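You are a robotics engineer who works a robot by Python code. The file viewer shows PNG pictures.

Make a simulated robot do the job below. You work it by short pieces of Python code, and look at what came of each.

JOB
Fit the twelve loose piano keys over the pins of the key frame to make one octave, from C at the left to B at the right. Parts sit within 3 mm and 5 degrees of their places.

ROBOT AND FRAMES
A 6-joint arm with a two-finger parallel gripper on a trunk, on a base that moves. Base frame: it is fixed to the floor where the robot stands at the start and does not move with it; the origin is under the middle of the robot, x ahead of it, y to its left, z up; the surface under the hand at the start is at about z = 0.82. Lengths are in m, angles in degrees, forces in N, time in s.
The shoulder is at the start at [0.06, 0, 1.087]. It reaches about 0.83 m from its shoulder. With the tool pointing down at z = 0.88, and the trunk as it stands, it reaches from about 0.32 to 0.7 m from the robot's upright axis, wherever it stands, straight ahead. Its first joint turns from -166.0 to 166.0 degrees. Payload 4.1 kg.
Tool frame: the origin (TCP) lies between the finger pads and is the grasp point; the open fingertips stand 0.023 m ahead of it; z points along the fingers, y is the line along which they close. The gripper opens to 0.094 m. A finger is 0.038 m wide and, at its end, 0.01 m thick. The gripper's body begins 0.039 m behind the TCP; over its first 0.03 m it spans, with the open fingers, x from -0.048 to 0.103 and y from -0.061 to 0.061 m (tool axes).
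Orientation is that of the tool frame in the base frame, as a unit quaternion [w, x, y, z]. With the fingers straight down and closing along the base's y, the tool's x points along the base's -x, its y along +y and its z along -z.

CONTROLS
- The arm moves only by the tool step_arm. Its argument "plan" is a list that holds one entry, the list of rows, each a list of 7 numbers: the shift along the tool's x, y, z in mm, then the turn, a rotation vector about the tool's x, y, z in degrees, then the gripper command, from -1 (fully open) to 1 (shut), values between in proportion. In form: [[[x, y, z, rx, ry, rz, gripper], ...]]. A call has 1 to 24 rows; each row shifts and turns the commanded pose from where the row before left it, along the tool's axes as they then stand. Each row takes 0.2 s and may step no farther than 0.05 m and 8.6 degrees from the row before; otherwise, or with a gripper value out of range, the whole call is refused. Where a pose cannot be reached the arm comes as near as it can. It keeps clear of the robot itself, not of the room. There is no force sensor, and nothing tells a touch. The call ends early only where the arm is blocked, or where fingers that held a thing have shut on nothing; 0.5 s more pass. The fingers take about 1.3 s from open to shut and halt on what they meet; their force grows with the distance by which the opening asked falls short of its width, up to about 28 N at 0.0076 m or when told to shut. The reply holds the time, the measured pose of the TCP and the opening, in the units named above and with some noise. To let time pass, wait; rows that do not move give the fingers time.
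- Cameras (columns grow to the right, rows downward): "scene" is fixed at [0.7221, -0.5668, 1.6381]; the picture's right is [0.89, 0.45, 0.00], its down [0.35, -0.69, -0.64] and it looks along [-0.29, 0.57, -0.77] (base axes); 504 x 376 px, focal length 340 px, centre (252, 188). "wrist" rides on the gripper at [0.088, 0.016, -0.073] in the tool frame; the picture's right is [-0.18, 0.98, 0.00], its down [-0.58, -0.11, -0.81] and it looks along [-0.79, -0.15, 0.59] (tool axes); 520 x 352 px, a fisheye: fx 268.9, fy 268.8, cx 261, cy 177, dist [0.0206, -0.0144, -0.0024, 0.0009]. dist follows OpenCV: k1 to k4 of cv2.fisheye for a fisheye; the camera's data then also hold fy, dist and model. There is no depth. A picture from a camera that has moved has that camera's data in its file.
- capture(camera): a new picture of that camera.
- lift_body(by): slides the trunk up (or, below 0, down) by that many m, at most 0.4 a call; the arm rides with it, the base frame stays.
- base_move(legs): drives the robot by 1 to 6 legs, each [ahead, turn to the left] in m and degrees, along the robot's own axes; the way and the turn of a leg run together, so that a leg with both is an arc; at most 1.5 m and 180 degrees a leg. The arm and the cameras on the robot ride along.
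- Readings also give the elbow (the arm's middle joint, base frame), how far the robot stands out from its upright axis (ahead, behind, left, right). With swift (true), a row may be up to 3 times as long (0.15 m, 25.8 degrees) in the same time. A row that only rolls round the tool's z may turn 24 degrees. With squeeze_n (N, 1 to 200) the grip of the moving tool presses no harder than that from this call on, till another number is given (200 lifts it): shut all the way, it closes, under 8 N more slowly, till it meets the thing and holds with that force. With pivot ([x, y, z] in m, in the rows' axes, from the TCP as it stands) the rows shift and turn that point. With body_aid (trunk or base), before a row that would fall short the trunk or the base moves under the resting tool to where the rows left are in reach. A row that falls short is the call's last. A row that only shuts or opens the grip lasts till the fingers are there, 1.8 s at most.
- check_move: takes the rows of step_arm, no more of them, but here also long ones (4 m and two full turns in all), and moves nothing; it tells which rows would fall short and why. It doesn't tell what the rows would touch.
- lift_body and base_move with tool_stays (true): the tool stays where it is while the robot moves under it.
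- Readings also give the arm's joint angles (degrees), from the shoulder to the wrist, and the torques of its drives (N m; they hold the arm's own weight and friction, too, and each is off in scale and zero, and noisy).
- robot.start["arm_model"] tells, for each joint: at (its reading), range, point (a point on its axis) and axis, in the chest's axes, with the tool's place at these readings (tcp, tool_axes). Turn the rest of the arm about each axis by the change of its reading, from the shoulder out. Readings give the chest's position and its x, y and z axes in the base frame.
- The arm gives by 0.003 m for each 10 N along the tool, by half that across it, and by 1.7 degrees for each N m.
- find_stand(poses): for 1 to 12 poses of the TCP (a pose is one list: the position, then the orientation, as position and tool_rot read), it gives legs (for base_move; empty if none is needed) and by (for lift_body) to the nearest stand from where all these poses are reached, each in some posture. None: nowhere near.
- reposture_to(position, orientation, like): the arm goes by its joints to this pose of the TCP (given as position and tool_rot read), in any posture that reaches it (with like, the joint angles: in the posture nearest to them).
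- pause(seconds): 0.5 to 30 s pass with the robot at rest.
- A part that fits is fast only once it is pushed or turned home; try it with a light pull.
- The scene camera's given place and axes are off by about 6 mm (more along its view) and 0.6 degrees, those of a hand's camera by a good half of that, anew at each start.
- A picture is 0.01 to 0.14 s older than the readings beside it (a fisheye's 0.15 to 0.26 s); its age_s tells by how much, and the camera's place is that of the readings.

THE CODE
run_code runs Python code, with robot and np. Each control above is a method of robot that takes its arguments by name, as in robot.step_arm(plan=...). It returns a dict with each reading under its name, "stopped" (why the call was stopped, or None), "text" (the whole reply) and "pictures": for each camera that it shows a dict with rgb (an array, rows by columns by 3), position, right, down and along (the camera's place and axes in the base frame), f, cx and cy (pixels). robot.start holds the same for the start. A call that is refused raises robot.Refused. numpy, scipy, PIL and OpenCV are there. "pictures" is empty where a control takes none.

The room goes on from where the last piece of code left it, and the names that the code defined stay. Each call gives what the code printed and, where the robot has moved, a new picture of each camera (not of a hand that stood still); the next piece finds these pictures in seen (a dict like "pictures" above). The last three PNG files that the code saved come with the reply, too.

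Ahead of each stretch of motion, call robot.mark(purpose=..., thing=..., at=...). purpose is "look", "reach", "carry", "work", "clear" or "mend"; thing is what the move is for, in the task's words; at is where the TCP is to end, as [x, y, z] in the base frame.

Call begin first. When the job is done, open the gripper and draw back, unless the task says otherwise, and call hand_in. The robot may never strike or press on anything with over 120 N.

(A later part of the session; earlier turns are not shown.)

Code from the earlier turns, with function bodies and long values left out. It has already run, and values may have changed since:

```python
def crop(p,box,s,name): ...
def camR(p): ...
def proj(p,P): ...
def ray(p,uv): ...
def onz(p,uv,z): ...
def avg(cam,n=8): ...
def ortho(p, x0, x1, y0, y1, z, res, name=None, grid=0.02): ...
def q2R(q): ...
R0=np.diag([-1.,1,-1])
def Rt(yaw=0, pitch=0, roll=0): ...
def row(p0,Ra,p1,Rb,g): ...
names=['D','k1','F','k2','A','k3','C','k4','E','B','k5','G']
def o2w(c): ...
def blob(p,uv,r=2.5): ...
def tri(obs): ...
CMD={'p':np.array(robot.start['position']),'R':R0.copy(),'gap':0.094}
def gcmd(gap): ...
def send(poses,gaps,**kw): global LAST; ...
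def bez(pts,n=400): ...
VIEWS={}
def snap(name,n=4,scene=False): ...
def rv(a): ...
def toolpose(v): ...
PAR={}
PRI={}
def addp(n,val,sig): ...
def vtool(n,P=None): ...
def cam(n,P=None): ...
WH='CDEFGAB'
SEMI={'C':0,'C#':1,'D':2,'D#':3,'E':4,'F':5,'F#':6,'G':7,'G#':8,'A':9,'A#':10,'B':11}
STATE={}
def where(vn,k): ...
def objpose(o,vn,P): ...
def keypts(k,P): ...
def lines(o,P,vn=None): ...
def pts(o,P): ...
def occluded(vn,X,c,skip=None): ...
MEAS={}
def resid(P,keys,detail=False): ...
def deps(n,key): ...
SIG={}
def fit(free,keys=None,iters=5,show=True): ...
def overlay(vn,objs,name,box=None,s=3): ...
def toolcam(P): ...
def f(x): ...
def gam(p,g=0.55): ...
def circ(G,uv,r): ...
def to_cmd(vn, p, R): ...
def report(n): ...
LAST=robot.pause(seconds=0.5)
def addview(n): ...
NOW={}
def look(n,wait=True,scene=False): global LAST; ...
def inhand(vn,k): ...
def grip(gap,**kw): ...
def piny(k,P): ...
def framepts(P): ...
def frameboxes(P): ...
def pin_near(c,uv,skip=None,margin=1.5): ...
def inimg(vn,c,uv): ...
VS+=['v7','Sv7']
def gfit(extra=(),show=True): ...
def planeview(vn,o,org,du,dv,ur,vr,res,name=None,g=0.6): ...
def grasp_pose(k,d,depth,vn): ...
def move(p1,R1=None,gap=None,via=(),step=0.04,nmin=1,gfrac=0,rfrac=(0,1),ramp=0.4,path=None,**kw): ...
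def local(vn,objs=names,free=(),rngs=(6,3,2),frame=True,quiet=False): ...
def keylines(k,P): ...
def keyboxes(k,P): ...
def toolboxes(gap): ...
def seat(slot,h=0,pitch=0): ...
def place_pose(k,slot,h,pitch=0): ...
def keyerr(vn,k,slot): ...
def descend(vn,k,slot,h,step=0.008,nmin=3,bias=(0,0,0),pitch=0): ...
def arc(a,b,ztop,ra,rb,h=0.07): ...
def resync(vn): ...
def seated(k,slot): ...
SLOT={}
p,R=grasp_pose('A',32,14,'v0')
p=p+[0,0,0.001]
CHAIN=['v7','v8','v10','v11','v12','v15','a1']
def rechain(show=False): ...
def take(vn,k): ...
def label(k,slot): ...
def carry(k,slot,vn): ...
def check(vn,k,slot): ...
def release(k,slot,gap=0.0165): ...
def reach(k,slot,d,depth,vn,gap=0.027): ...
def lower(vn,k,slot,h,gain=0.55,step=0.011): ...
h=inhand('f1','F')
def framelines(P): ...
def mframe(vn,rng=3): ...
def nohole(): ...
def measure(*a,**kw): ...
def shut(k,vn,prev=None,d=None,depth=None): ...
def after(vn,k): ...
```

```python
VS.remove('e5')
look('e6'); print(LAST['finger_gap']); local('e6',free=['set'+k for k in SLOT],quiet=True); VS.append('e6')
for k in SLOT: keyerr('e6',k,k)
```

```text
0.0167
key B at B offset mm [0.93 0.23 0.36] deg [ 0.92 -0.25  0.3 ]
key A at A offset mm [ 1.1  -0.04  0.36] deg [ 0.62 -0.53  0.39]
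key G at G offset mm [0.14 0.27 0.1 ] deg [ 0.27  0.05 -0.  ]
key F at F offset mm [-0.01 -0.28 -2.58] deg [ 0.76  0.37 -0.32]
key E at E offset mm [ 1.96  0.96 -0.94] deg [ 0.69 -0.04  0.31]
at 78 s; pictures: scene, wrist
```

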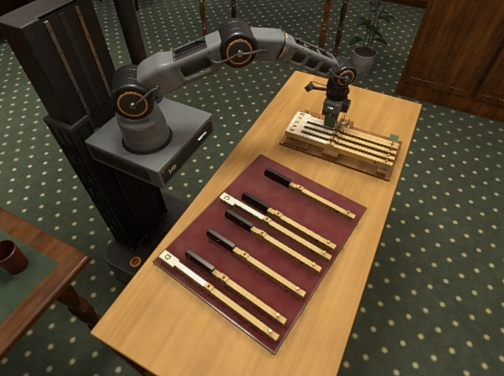

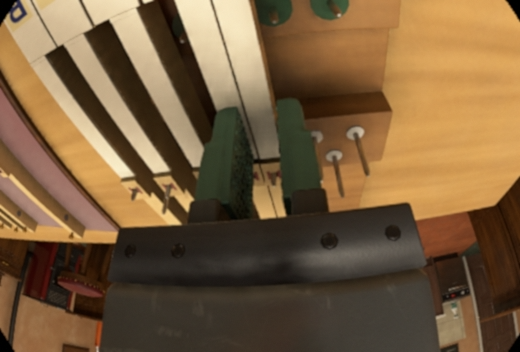

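```python
def nohole():
    for key in list(MEAS):
        vn,o,ln=key; w=where(vn,o)
        if o=='frame' or not w.startswith('set') or w=='setB7': continue
        if ln=='hole': MEAS.pop(key); continue
        if ln[-1] not in 'LR': continue
        s=-1 if ln[-1]=='L' else 1; on={SLOT[q] for q in SLOT if where(vn,q)=='set'+q}; sl=SLOT[o]
        adj=[q for q in on if SEMI[q]==SEMI[sl]+s]
        if ln[:2]=='hd' and any(q in WH and WH.index(q)==WH.index(sl)+s for q in on if len(q)==1): MEAS.pop(key)
        elif adj and (ln[:2] in('st','bt') or (ln[:2]=='tl' and len(adj[0])==1)): MEAS.pop(key)
nohole()
for k in SLOT: PRI['set'+k][1][:]=[1,.7,.7,1.2,.4,.4]
gfit(['f_p'],show=['frame'])
for k in SLOT: keyerr('e6',k,k)
rechain(); reach('D','D',28.5,14.5,'d1')
h=inhand('d1','D'); assert abs(h[1])<2.5 and -34.3<h[2]<-28.5
shut('D','d2')
p,R=place_pose('D','D',53); print(robot.check_move(plan=[[[float(v) for v in row(CMD['p'],CMD['R'],p,R,1)]]])['text'])
```

```text
n 30766 median px 0.097 rms 0.215
  frame [574.68 358.44 854.66   0.12] +- [0.21 0.15 0.16 0.03]
key B at B offset mm [0.63 0.04 0.38] deg [ 0.88 -0.04  0.  ]
key A at A offset mm [ 0.66 -0.44  0.4 ] deg [-0.12 -0.04 -0.05]
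key G at G offset mm [-0.07  0.38  0.2 ] deg [0.23 0.22 0.02]
key F at F offset mm [ 0.18 -0.38 -1.53] deg [ 1.43 -0.51 -0.16]
key E at E offset mm [0.02 0.03 0.55] deg [-0.05  0.16 -0.16]
Traceback (most recent call last):
  File "code41", line 16, in <module>
    rechain(); reach('D','D',28.5,14.5,'d1')
               ~~~~~^^^^^^^^^^^^^^^^^^^^^^^^
  File "code30", line 9, in reach
    move(p,R,gap,path=path,step=0.047,ramp=0.35,gfrac=0.06/L,rfrac=(0.05/L,1-0.06/L))
    ~~~~^^^^^^^^^^^^^^^^^^^^^^^^^^^^^^^^^^^^^^^^^^^^^^^^^^^^^^^^^^^^^^^^^^^^^^^^^^^^^
  File "code19", line 14, in move
    r=send(poses,[gap if x>=gfrac else CMD['gap'] for x in f],**kw)
  File "code6", line 14, in send
    r=robot.step_arm(plan=[rows],**kw); LAST=r
Refused: row 9 steps farther than a row can; nothing moved
at 78 s; pictures: scene, wrist
```

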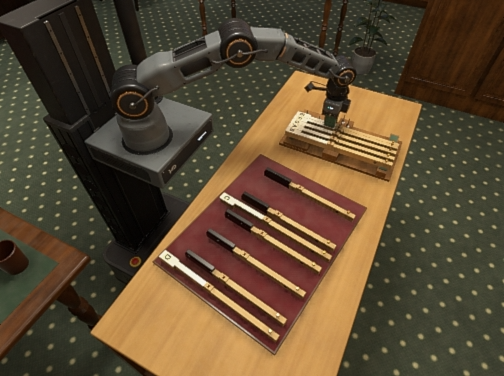

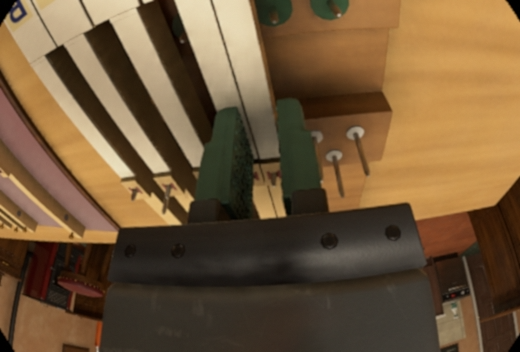

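```python
_mv=move
def move(p1,R1=None,gap=None,path=None,ramp=0.4,**kw):
    if path is not None:
        L=np.linalg.norm(np.diff(path,axis=0),axis=1).sum(); ramp=min(ramp,1-L/24/0.0485)
    return _mv(p1,R1,gap,path=path,ramp=ramp,**kw)
keys=[k for k in MEAS if k[1]=='F' and where(k[0],'F')=='setF' and k[0] in VS]
for k,r in zip(keys,resid(PAR,keys,True)): print(k,len(r),r.mean().round(2))
reach('D','D',28.5,14.5,'d1')
h=inhand('d1','D'); assert abs(h[1])<2.5 and -34.3<h[2]<-28.5
shut('D','d2')
p,R=place_pose('D','D',53); print(robot.check_move(plan=[[[float(v) for v in row(CMD['p'],CMD['R'],p,R,1)]]])['text'])
```

```text
('e3', 'F', 'stR') 11 0.09
('e3', 'F', 'tlR') 42 0.24
('e4', 'F', 'tlR') 37 0.17
('e6', 'F', 'stR') 4 -1.02
('e6', 'F', 'tlR') 34 -0.87
t 82.8 n 24 stop None pos [0.4439, -0.3051, 0.8565] err mm [ 1.5 -0.7 -0.7] rot err [0.14 0.33 0.02] gap 0.0268 tq [-0.27, -19.3, -0.41, -6.24, 0.0, -0.02, -0.07]
d1 tool [ 443.8 -305.4  855.7] fit-cmd [ 1.38 -1.02 -1.52] [-0.1   0.19  0.11] fit-read [-0.1  -0.13 -0.62 -0.17 -0.12  0.09]
   sd [0.08 0.02 0.05 0.03 0.03 0.02]
[ 27.07   0.8  -30.4    0.12  -0.17  -0.11] depth 16.1
t 84.1 n 1 stop None pos [0.4439, -0.305, 0.8568] err mm [ 1.5 -0.6 -0.4] rot err [0.03 0.34 0.02] gap 0.0123 tq [-0.24, -18.99, -0.66, -5.86, -0.02, 0.07, -0.09]
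d2 tool [ 443.8 -305.4  855.7] fit-cmd [ 1.41 -1.01 -1.53] [-0.07  0.2   0.13] fit-read [-0.07 -0.12 -0.63 -0.08 -0.11  0.11]
   sd [0.17 0.03 0.12 0.05 0.04 0.03]
before closing [ 27.06   0.78 -30.38   0.1   -0.19  -0.13]
n 418 median px 0.152 rms 0.21
  handD [ 27.18  -0.   -30.45   0.03  -0.22   0.07] +- [0.15 0.09 0.12 0.18 0.09 0.04]
d2 tool [ 443.8 -305.4  855.7] fit-cmd [ 1.41 -1.01 -1.53] [-0.07  0.2   0.13] fit-read [-0.07 -0.12 -0.63 -0.08 -0.11  0.11]
   sd [0.17 0.03 0.12 0.05 0.04 0.03]
every row is in reach
at 84 s; pictures: scene, wrist, a.png, b.png
```

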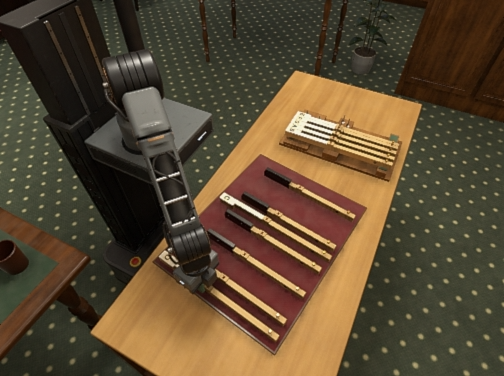

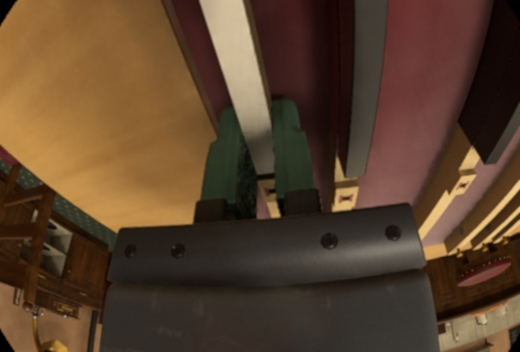

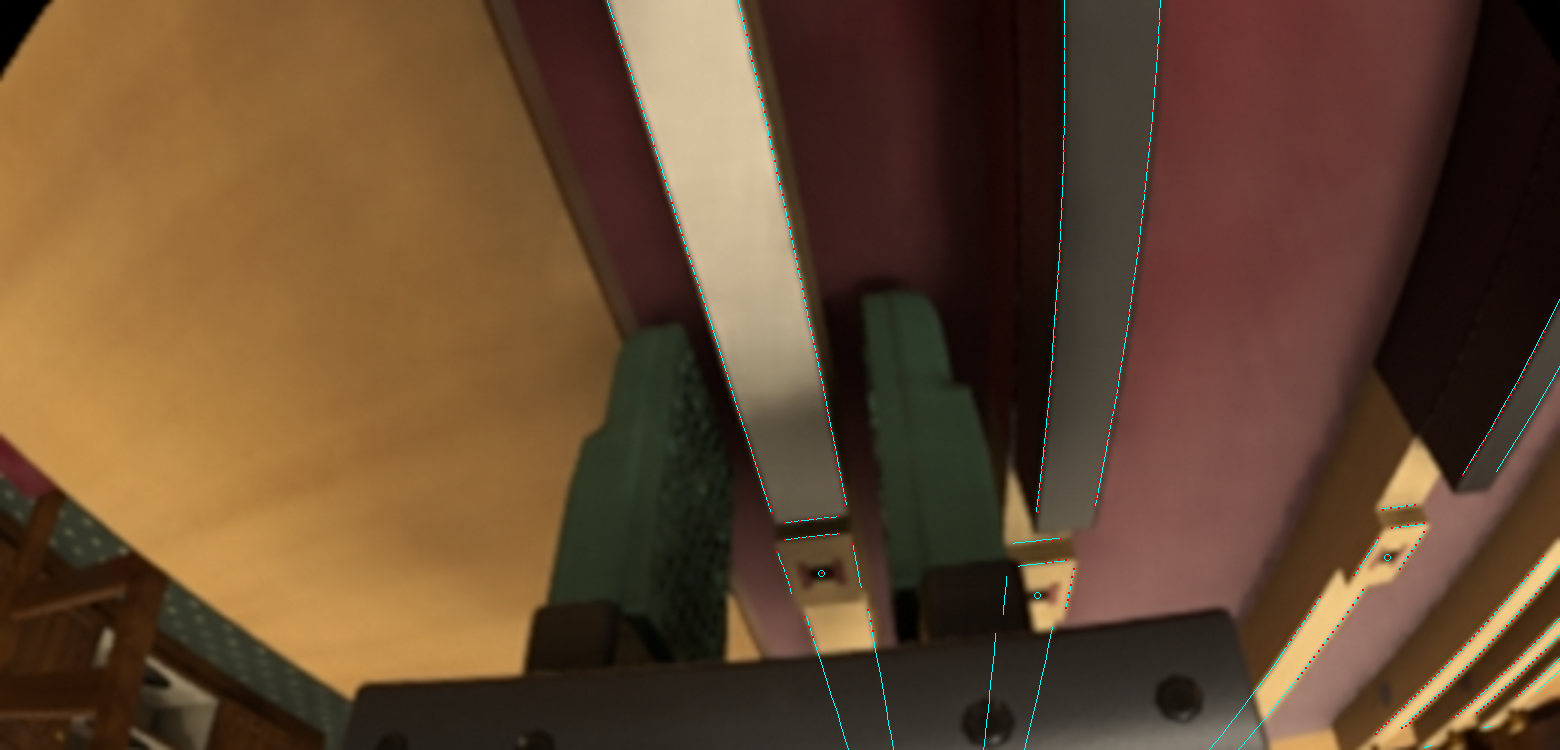

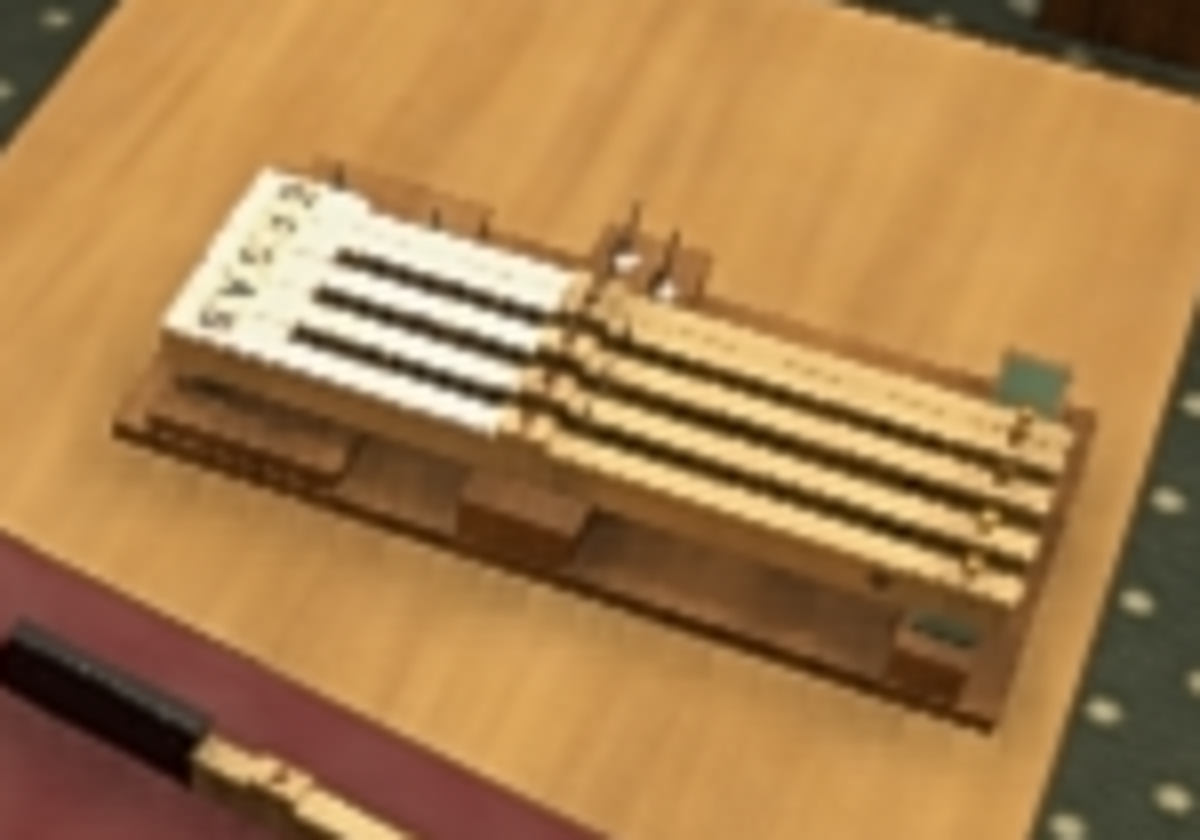

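```python
for k in [k for k in MEAS if k[0] in('e3','e4') and k[1]=='F']: MEAS.pop(k)
carry('D','D','d3'); print(VIEWS['d3']['joints'],LAST['trunk travel left (down, up)'])
```

```text
t 89.1 n 24 stop None pos [0.5463, 0.4067, 0.9235] err mm [-1.2  0.3 -0.9] rot err [-0.08  0.36  0.07] gap 0.0123 tq [0.27, -24.67, -1.29, -7.88, -0.05, -0.02, -0.08]
n 929 median px 0.088 rms 0.237
  handD_ [ 27.29   0.05 -30.52   0.04  -0.18   0.09] +- [0.25 0.12 0.25 0.26 0.26 0.07]
  setB [575.58 282.88 853.11   0.64   0.02   0.1 ] +- [0.24 0.27 0.21 0.32 0.24 0.27]
  setA [575.55 309.78 853.09  -0.42   0.1    0.03] +- [0.2  0.21 0.19 0.33 0.24 0.22]
  setG [574.83 337.98 853.02  -0.41   0.1    0.25] +- [0.19 0.21 0.21 0.37 0.3  0.21]
  setF [574.52 365.53 853.1   -0.37   0.11   0.02] +- [0.53 0.42 0.56 0.92 0.35 0.19]
  setE [574.79 379.17 853.09  -0.11   0.02   0.17] +- [1.   0.44 0.68 0.98 0.38 0.13]
d3 tool [546.4 405.9 922.5] fit-cmd [-1.1  -0.54 -1.94] [-0.06  0.3  -0.04] fit-read [ 0.25 -0.64 -0.7  -0.06  0.04 -0.08]
   sd [0.11 0.09 0.18 0.03 0.05 0.04]
shift in hand [ 0.11  0.06 -0.07  0.01  0.03  0.02]
key D at D offset mm [-1.15 -0.53 38.85] deg [-0.05  0.33 -0.02]
[-39.8, 68.1, 0.0, 40.0, 0.3, 72.3, 39.6] [-0.517, 0.073]
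at 90 s; pictures: scene, wrist, a.png, b.png
```

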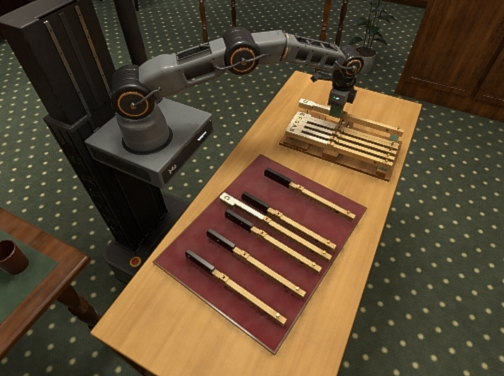

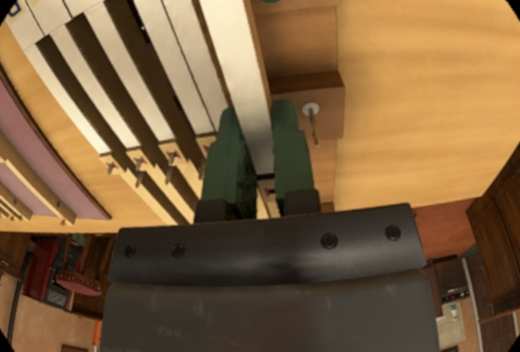

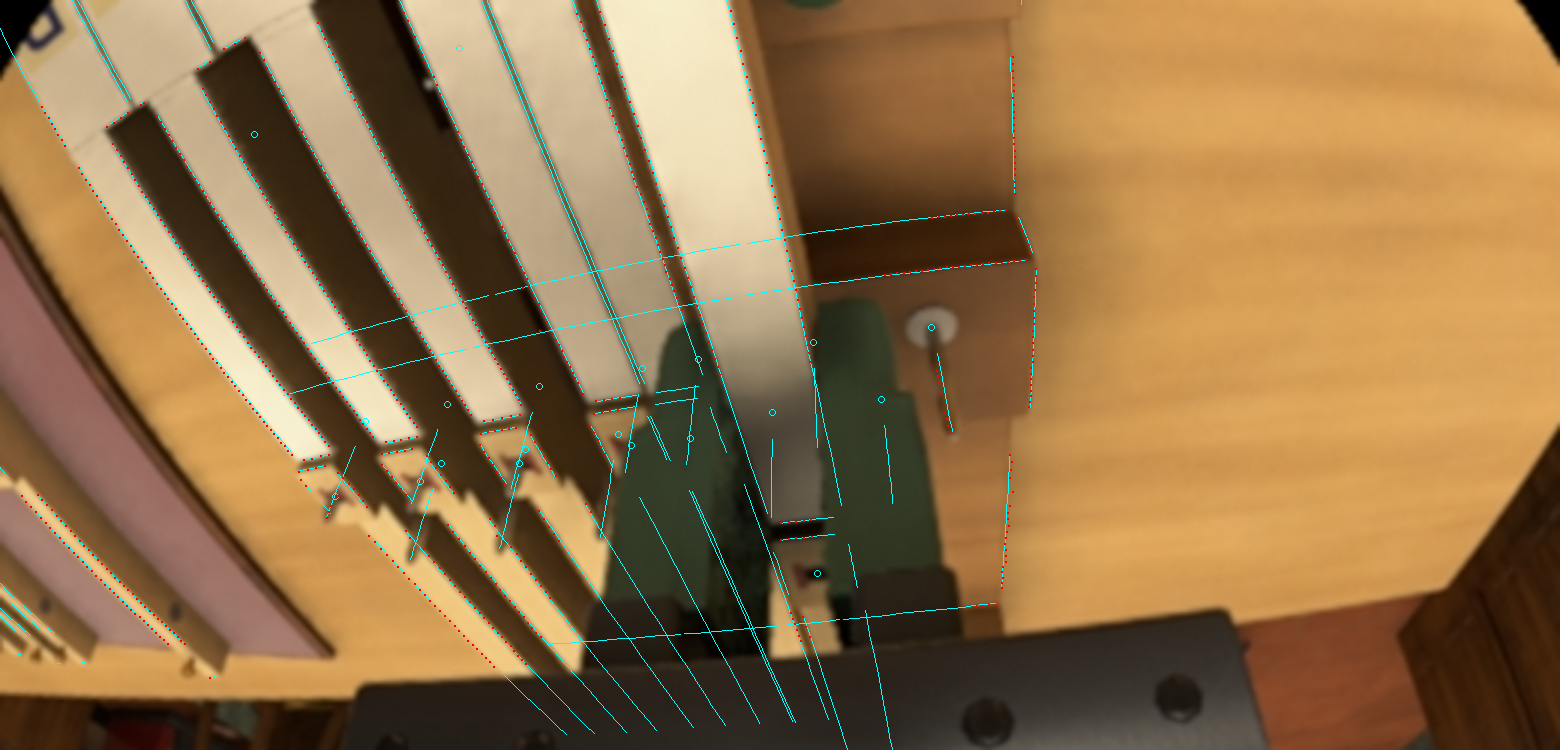

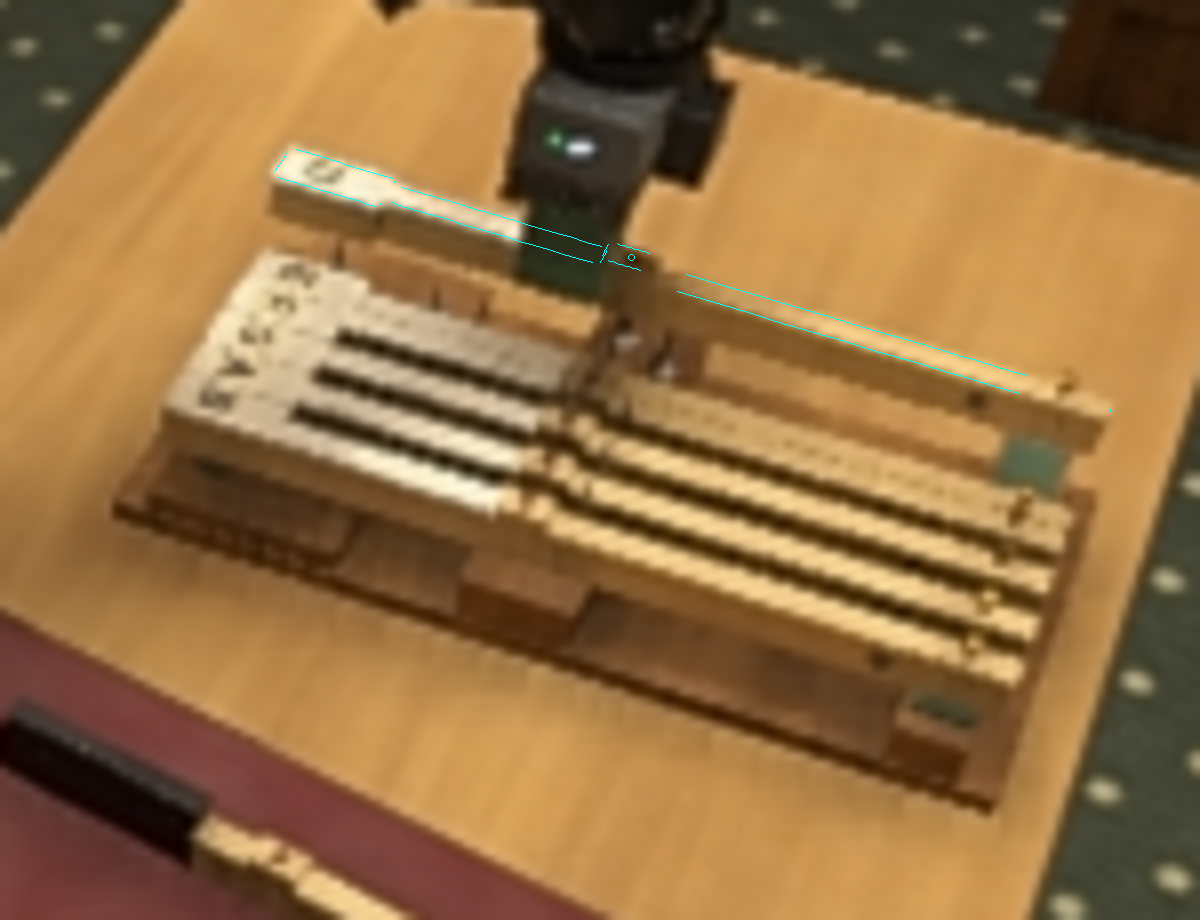

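```python
lower('d3','D','D',0,gain=0.8); e=check('d4','D','D')
```

```text
t 91.2 n 7 stop None pos [0.5473, 0.4072, 0.8832] err mm [-1.   0.4 -1.2] rot err [0.1  0.05 0.06] gap 0.0123 tq [-1.28, -23.58, -0.61, -7.91, 0.02, 0.0, -0.05]
d4 tool [547.8 406.8 883.7] fit-cmd [-0.48 -0.06 -0.75] [ 0.11 -0.02  0.04] fit-read [ 0.31 -0.39  0.33 -0.02 -0.06  0.04]
shift in hand [-0.02 -0.07 -0.03 -0.03  0.07 -0.04] tq [-0.8, -23.77, -0.91, -7.68, 0.18, 0.12, -0.07]
key D at D offset mm [0.55 0.43 0.31] deg [ 0.12 -0.19  0.03]
at 92 s; pictures: scene, wrist, a.png, b.png
```

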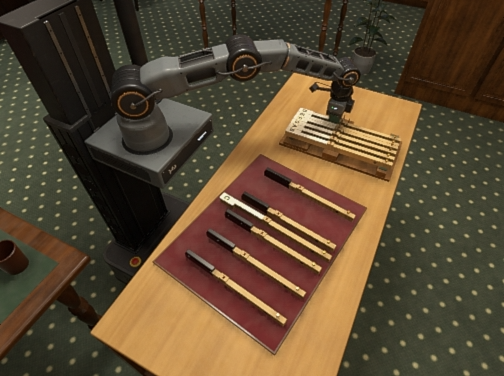

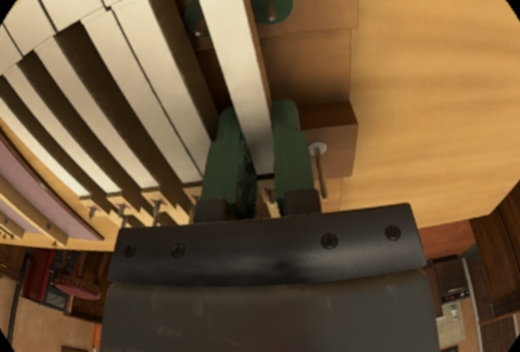

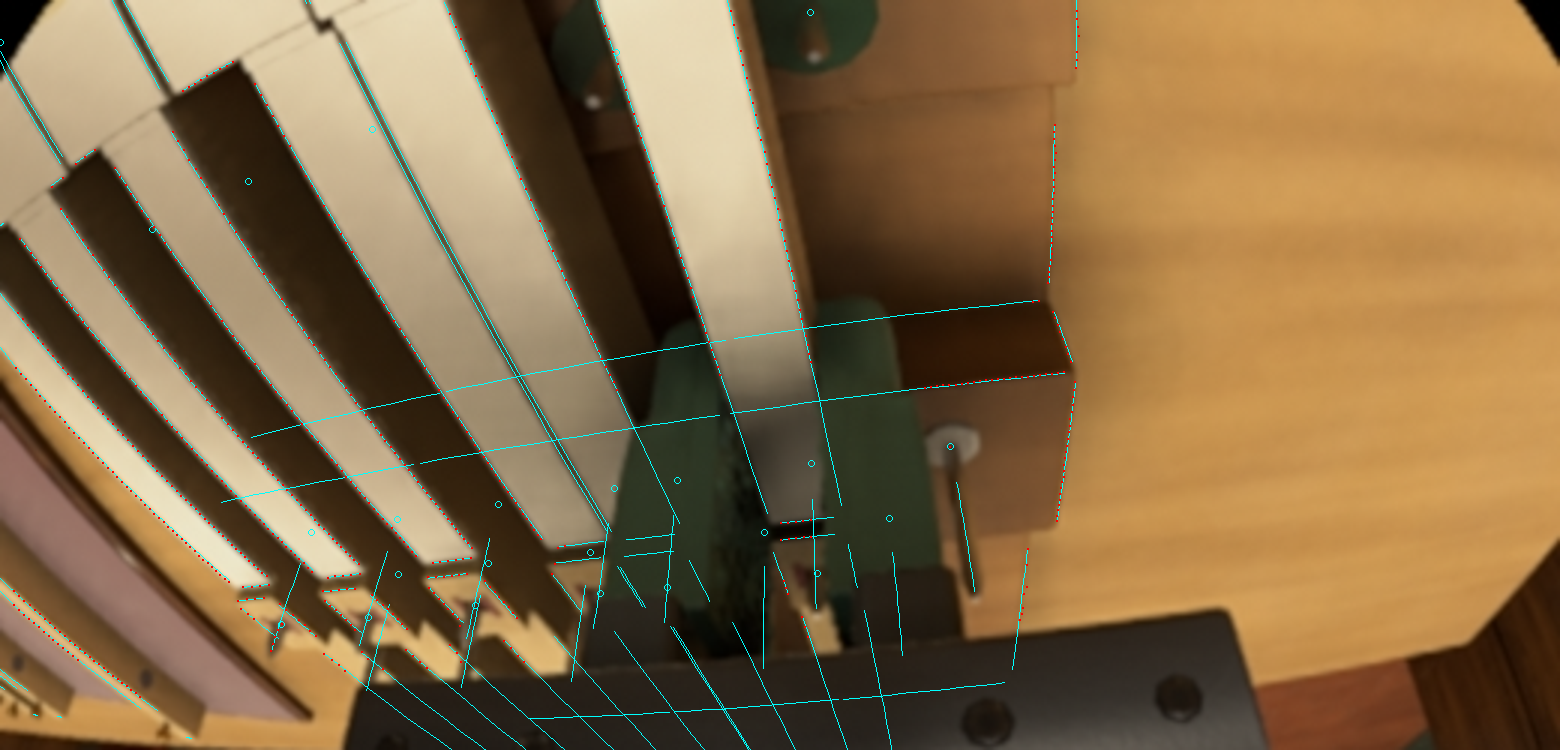

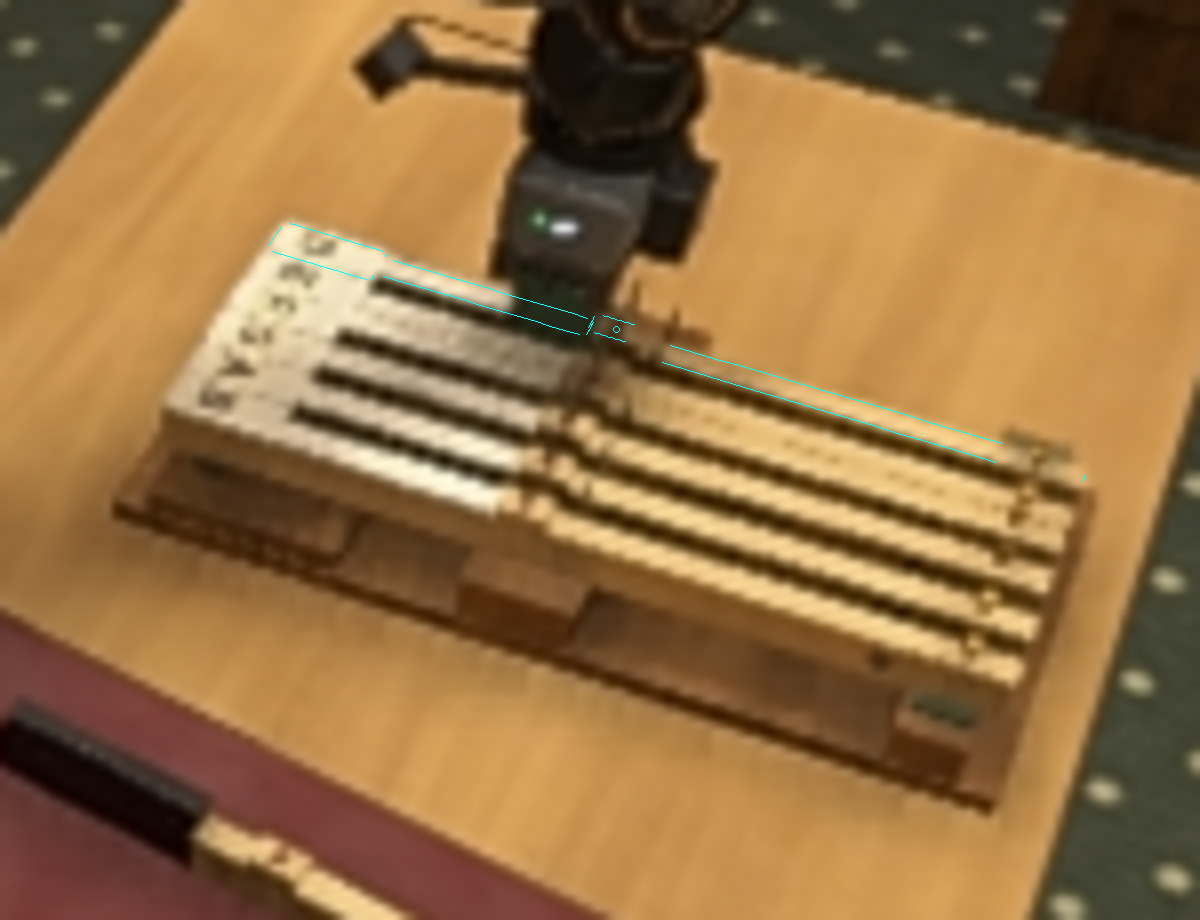

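```python
PITCH=0
def grasp_pose(k,d,depth,vn):
    p,R=objpose(k,vn,PAR); H=PAR['Hw' if k in WH else 'Hk'][0]
    return p+R@np.array([-d,0,H-depth+23*np.cos(np.radians(PITCH))])/1000,R@rv([0,-PITCH,0])@R0
def seated(k,slot):
    q,Q=seat(slot,0.35); addp('set'+k,np.r_[q*1000,0,0,PAR['frame'][3]],[.8,.5,.4,1.0,.2,.3]); NOW[k]='set'+k; SLOT[k]=slot
for k in SLOT: 
    q,Q=seat(k,0.35); PRI['set'+k]=(np.r_[q*1000,0,0,PAR['frame'][3]],np.array([.8,.5,.4,1.0,.2,.3]))
release('D','D'); crop(avg('wrist',1),(100,0,420,230),3,'c.png')
CHAIN.append('d4'); rechain(); PITCH=7
reach('C','C',28.5,13.5,'c1')
h=inhand('c1','C'); print(h)
q,Q=seat('C',53); Rb=Q@rv(h[3:]).T; print(q-Rb@h[:3]/1000,robot.check_move(plan=[[[float(v) for v in row(CMD['p'],CMD['R'],q-Rb@h[:3]/1000+[0.005,0.005,0],Rb@R0,1)]]])['text'])
print('tcp in key frame',(objpose('C','c1',PAR)[1].T@(vtool('c1')[0]-objpose('C','c1',PAR)[0])*1000).round(1))
```

```text
t 92.2 n 1 stop None pos [0.5488, 0.4074, 0.8834] err mm [ 0.5  0.6 -1. ] rot err [0.1  0.05 0.06] gap 0.0162 tq [-0.1, -23.82, -0.58, -8.5, 0.05, 0.03, -0.12]
t 96.3 n 19 stop None pos [0.4836, -0.0624, 0.8578] err mm [ 0.4 -0.8 -0.2] rot err [-0.04 -0.01  0.09] gap 0.0274 tq [0.09, -15.89, -1.09, -5.26, -0.01, -0.05, -0.14]
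c1 tool [482.8 -61.9 857.4] fit-cmd [-0.33 -0.29 -0.64] [-0.03 -0.16  0.12] fit-read [ 0.1   0.63 -0.61  0.04 -0.02  0.03]
   sd [0.06 0.02 0.02 0.01 0.02 0.02]
[ 24.54   0.28 -35.53  -0.     7.17  -0.12] depth 11.0
[ 24.54147751   0.27685503 -35.53009652  -0.00216255   7.16650618  -0.11746978]
[0.54574483 0.43344564 0.93804666] every row is in reach
tcp in key frame [-28.8  -0.3  32.2]
at 97 s; pictures: scene, wrist, c.png, a.png, b.png
```

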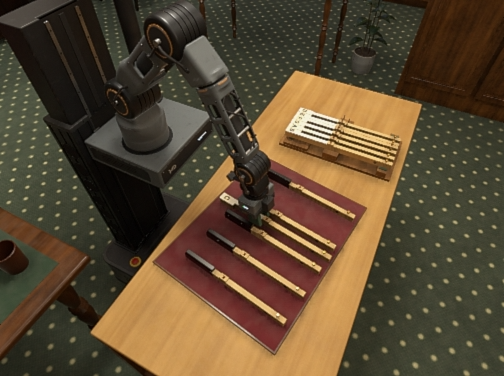

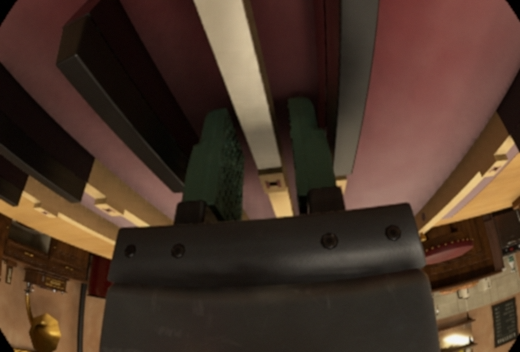

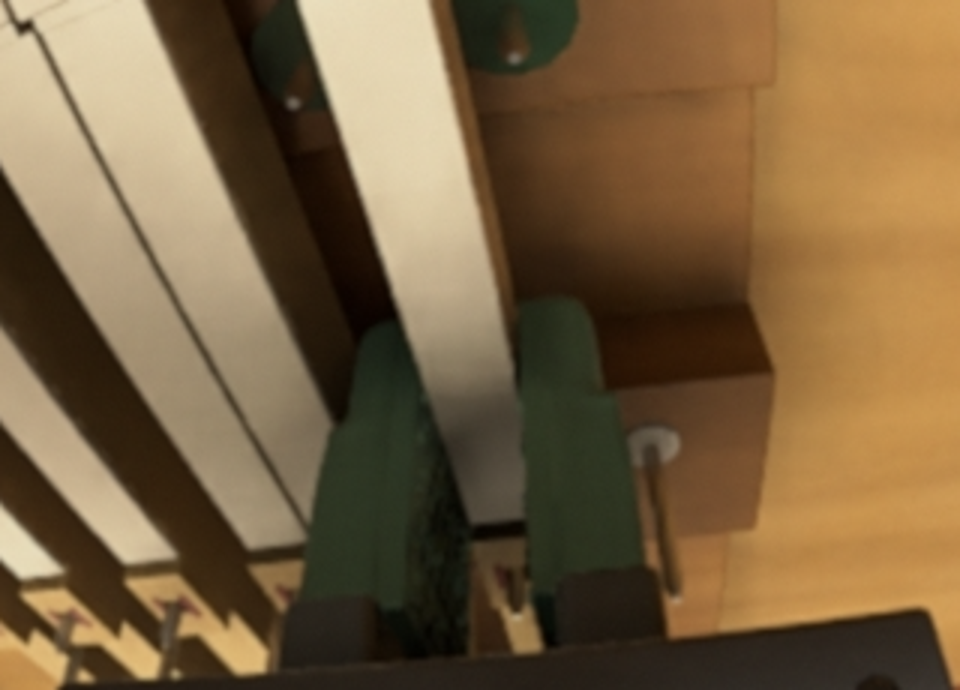

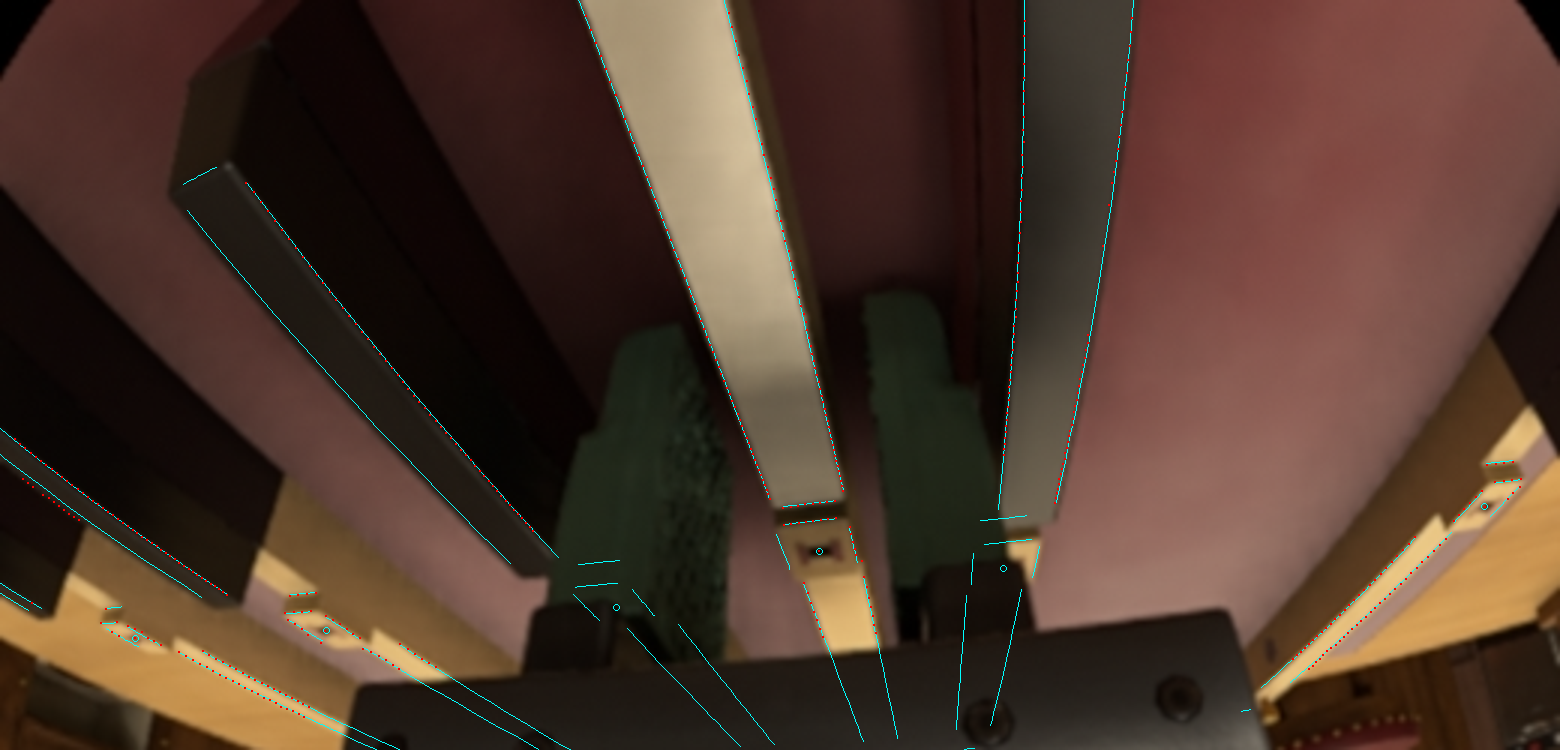

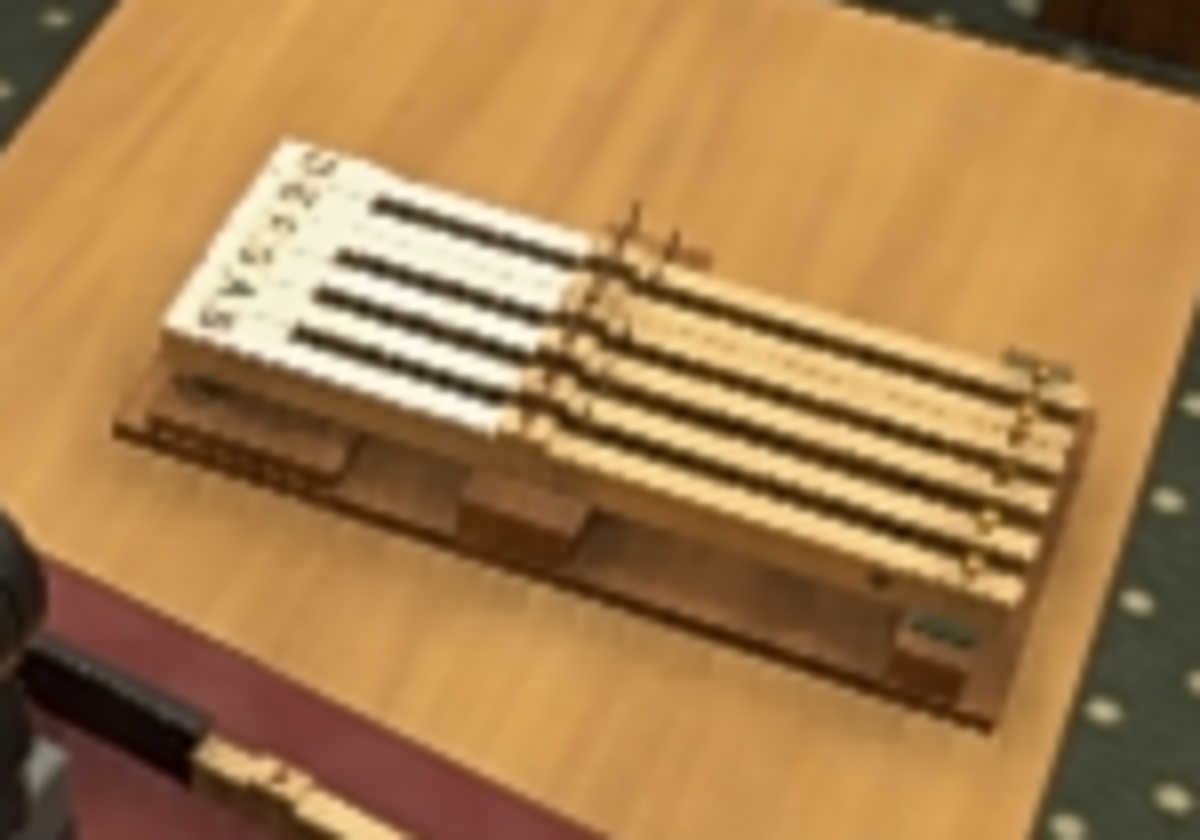

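```python
def carry(k,slot,vn):
    rechain()
    p,R=place_pose(k,slot,41.5)
    robot.mark(purpose='carry',thing=label(k,slot),at=place_pose(k,slot,0)[0].round(4).tolist())
    move(p,R,path=arc(CMD['p'],p,p[2]+0.012,0.04,0.001,0.05),step=0.032,ramp=0.35,rfrac=(0.15,0.9))
    look(vn,scene=True); h0=PAR[NOW[k]].copy()
    addp('hand'+k+'_',h0,[.3,.2,.3,.3,.3,.15]); NOW[k]='hand'+k+'_'; STATE[vn][k]=NOW[k]; STATE['S'+vn][k]=NOW[k]
    local(vn,free=[NOW[k]],quiet=True); keyerr(vn,k,slot); VS.append(vn); CHAIN.append(vn)
    gfit(['f_p'],show=[]); report(vn); print('shift in hand',(PAR[NOW[k]]-h0).round(2)); keyerr(vn,k,slot)
    keys=[q for q in MEAS if q[0]==vn]; res=resid(PAR,keys,True)
    print({o:float(np.median(np.abs(np.concatenate([r for r,q in zip(res,keys) if q[1]==o]))).round(2)) for o in {q[1] for q in keys}})
    overlay(vn,names+['frame'],'a.png'); overlay('S'+vn,[k],'b.png',(265,80,415,195),8)
shut('C','c2')
if LAST['finger_gap']>0.011: carry('C','C','c3')
```

```text
t 97.6 n 1 stop None pos [0.4837, -0.0622, 0.8579] err mm [ 0.5 -0.6 -0.1] rot err [-0.05 -0.13  0.09] gap 0.0122 tq [-0.47, -16.35, -1.01, -5.82, -0.04, -0.09, -0.08]
c2 tool [482.9 -61.7 857.4] fit-cmd [-0.3  -0.09 -0.62] [-0.04 -0.19  0.12] fit-read [ 0.02  0.72 -0.51  0.03 -0.03  0.03]
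   sd [0.07 0.02 0.02 0.01 0.02 0.02]
before closing [ 24.53   0.08 -35.56   0.     7.19  -0.12]
n 481 median px 0.141 rms 0.292
  handC [ 24.65   0.01 -35.57   0.02   7.15  -0.02] +- [0.15 0.09 0.12 0.18 0.09 0.05]
c2 tool [482.9 -61.7 857.4] fit-cmd [-0.3  -0.09 -0.62] [-0.04 -0.19  0.12] fit-read [ 0.02  0.72 -0.51  0.03 -0.03  0.03]
   sd [0.07 0.02 0.02 0.01 0.02 0.02]
t 102.5 n 24 stop None pos [0.5459, 0.4349, 0.9261] err mm [ 0.3  1.1 -0.5] rot err [-0.44  0.27 -0.16] gap 0.0122 tq [-0.04, -24.57, -0.44, -8.52, -0.21, -0.07, -0.02]
key C at C offset mm [-0.06 -0.07 39.32] deg [-0.38  0.11  0.08]
c3 tool [545.6 434.1 924.7] fit-cmd [-0.05  0.31 -1.85] [-0.37  0.16 -0.17] fit-read [-0.38 -0.74 -0.44  0.01 -0.09 -0.08]
shift in hand [ 0.1   0.13 -0.14  0.   -0.    0.12]
key C at C offset mm [-0.1   0.03 39.46] deg [-0.38  0.16 -0.06]
{'C': 0.08, 'G': 0.09, 'E': 0.08, 'F': 0.09, 'D': 0.11, 'A': 0.06, 'k5': 0.07, 'frame': 0.18, 'B': 0.09}
at 103 s; pictures: scene, wrist, a.png, b.png
```

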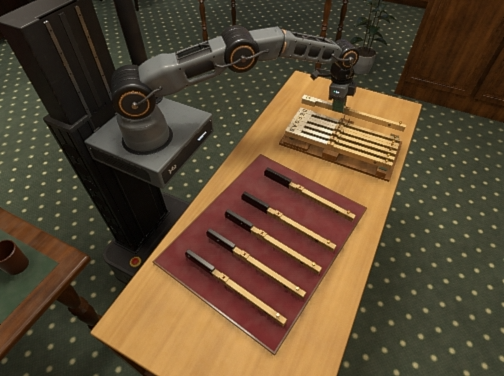

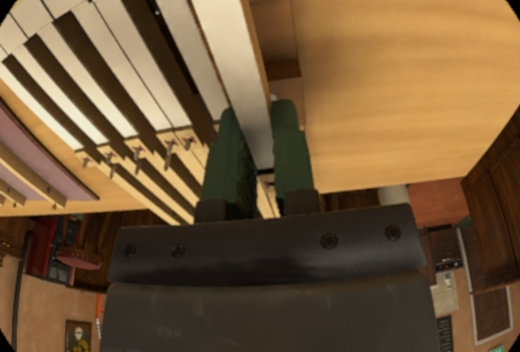

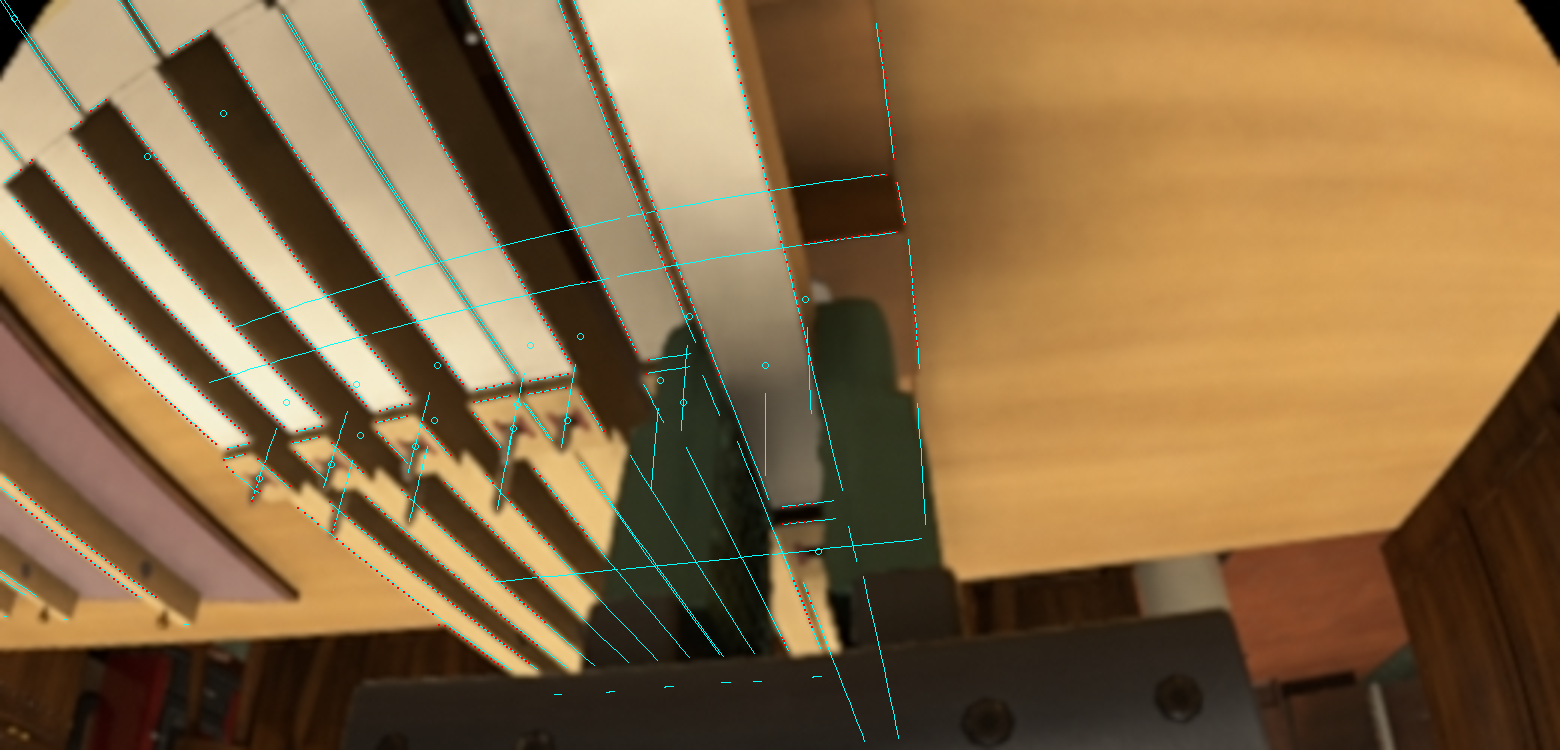

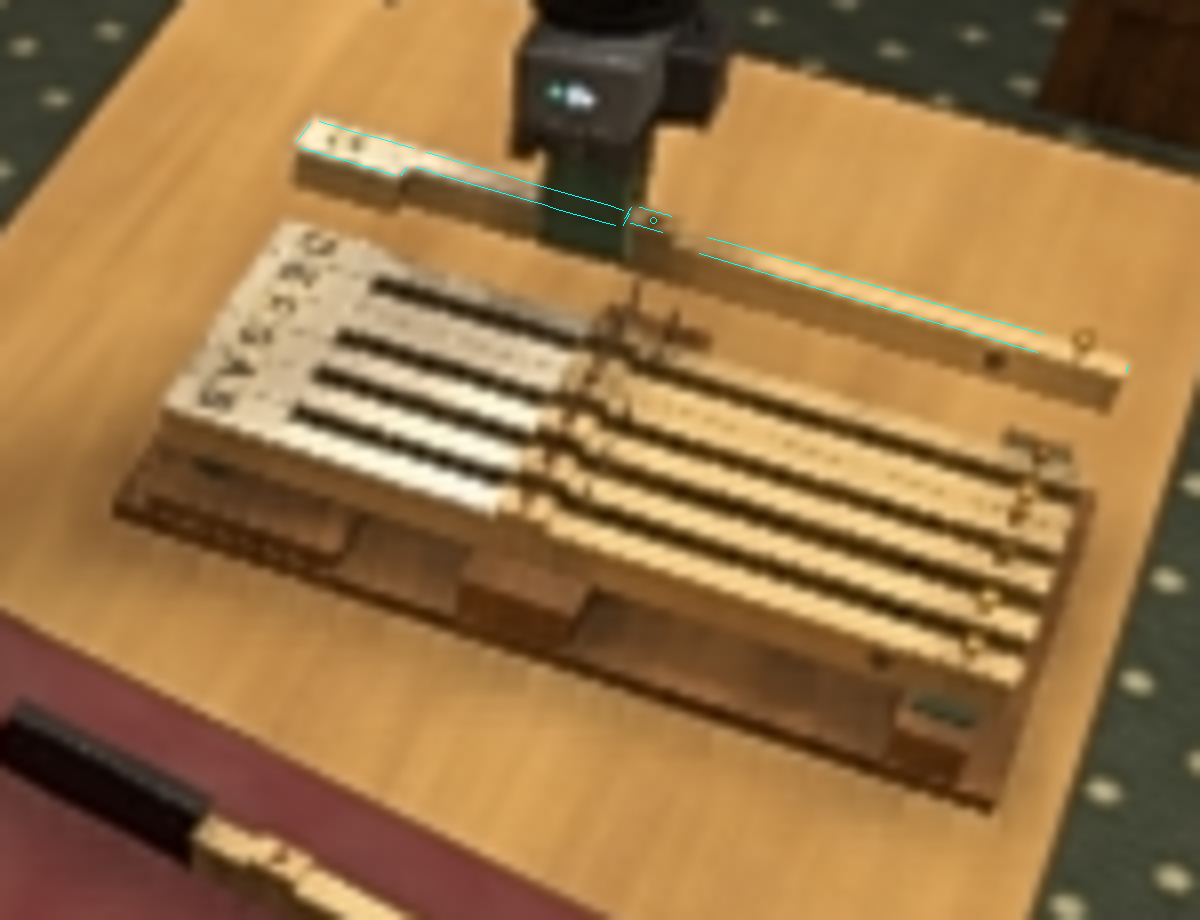

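```python
keyerr('c3','D','D')
def check(vn,k,slot):
    h0=PAR[NOW[k]].copy(); nm='hand'+k+vn; addp(nm,h0,[.4,.2,.6,.3,1,.2]); NOW[k]=nm
    look(vn,scene=True); local(vn,free=[nm],quiet=True); report(vn); print('shift in hand',(PAR[nm]-h0).round(2),'tq',VIEWS[vn]['tq']); e=keyerr(vn,k,slot); VS.append(vn)
    overlay(vn,names+['frame'],'a.png'); overlay('S'+vn,[k],'b.png',(265,80,415,195),8); return e
lower('c3','C','C',0,gain=0.4); e=check('c4','C','C')
```

```text
key D at D offset mm [0.25 0.12 0.28] deg [ 0.21  0.11 -0.28]
t 104.7 n 7 stop None pos [0.5454, 0.4345, 0.8862] err mm [-0.2  0.8  0.1] rot err [-0.24 -0.23 -0.17] gap 0.0122 tq [-1.93, -22.57, -0.68, -7.79, 0.19, -0.13, 0.01]
c4 tool [544.6 434.2 885.2] fit-cmd [-1.    0.5  -0.95] [-0.3  -0.38 -0.06] fit-read [-0.74  0.07 -0.63 -0.02 -0.11  0.1 ]
shift in hand [-0.2  -0.2   0.14 -0.01  0.03 -0.13] tq [-1.24, -22.94, -0.78, -6.83, 0.29, -0.05, -0.04]
key C at C offset mm [-0.92  0.11  0.32] deg [-0.16 -0.41 -0.05]
at 105 s; pictures: scene, wrist, a.png, b.png
```

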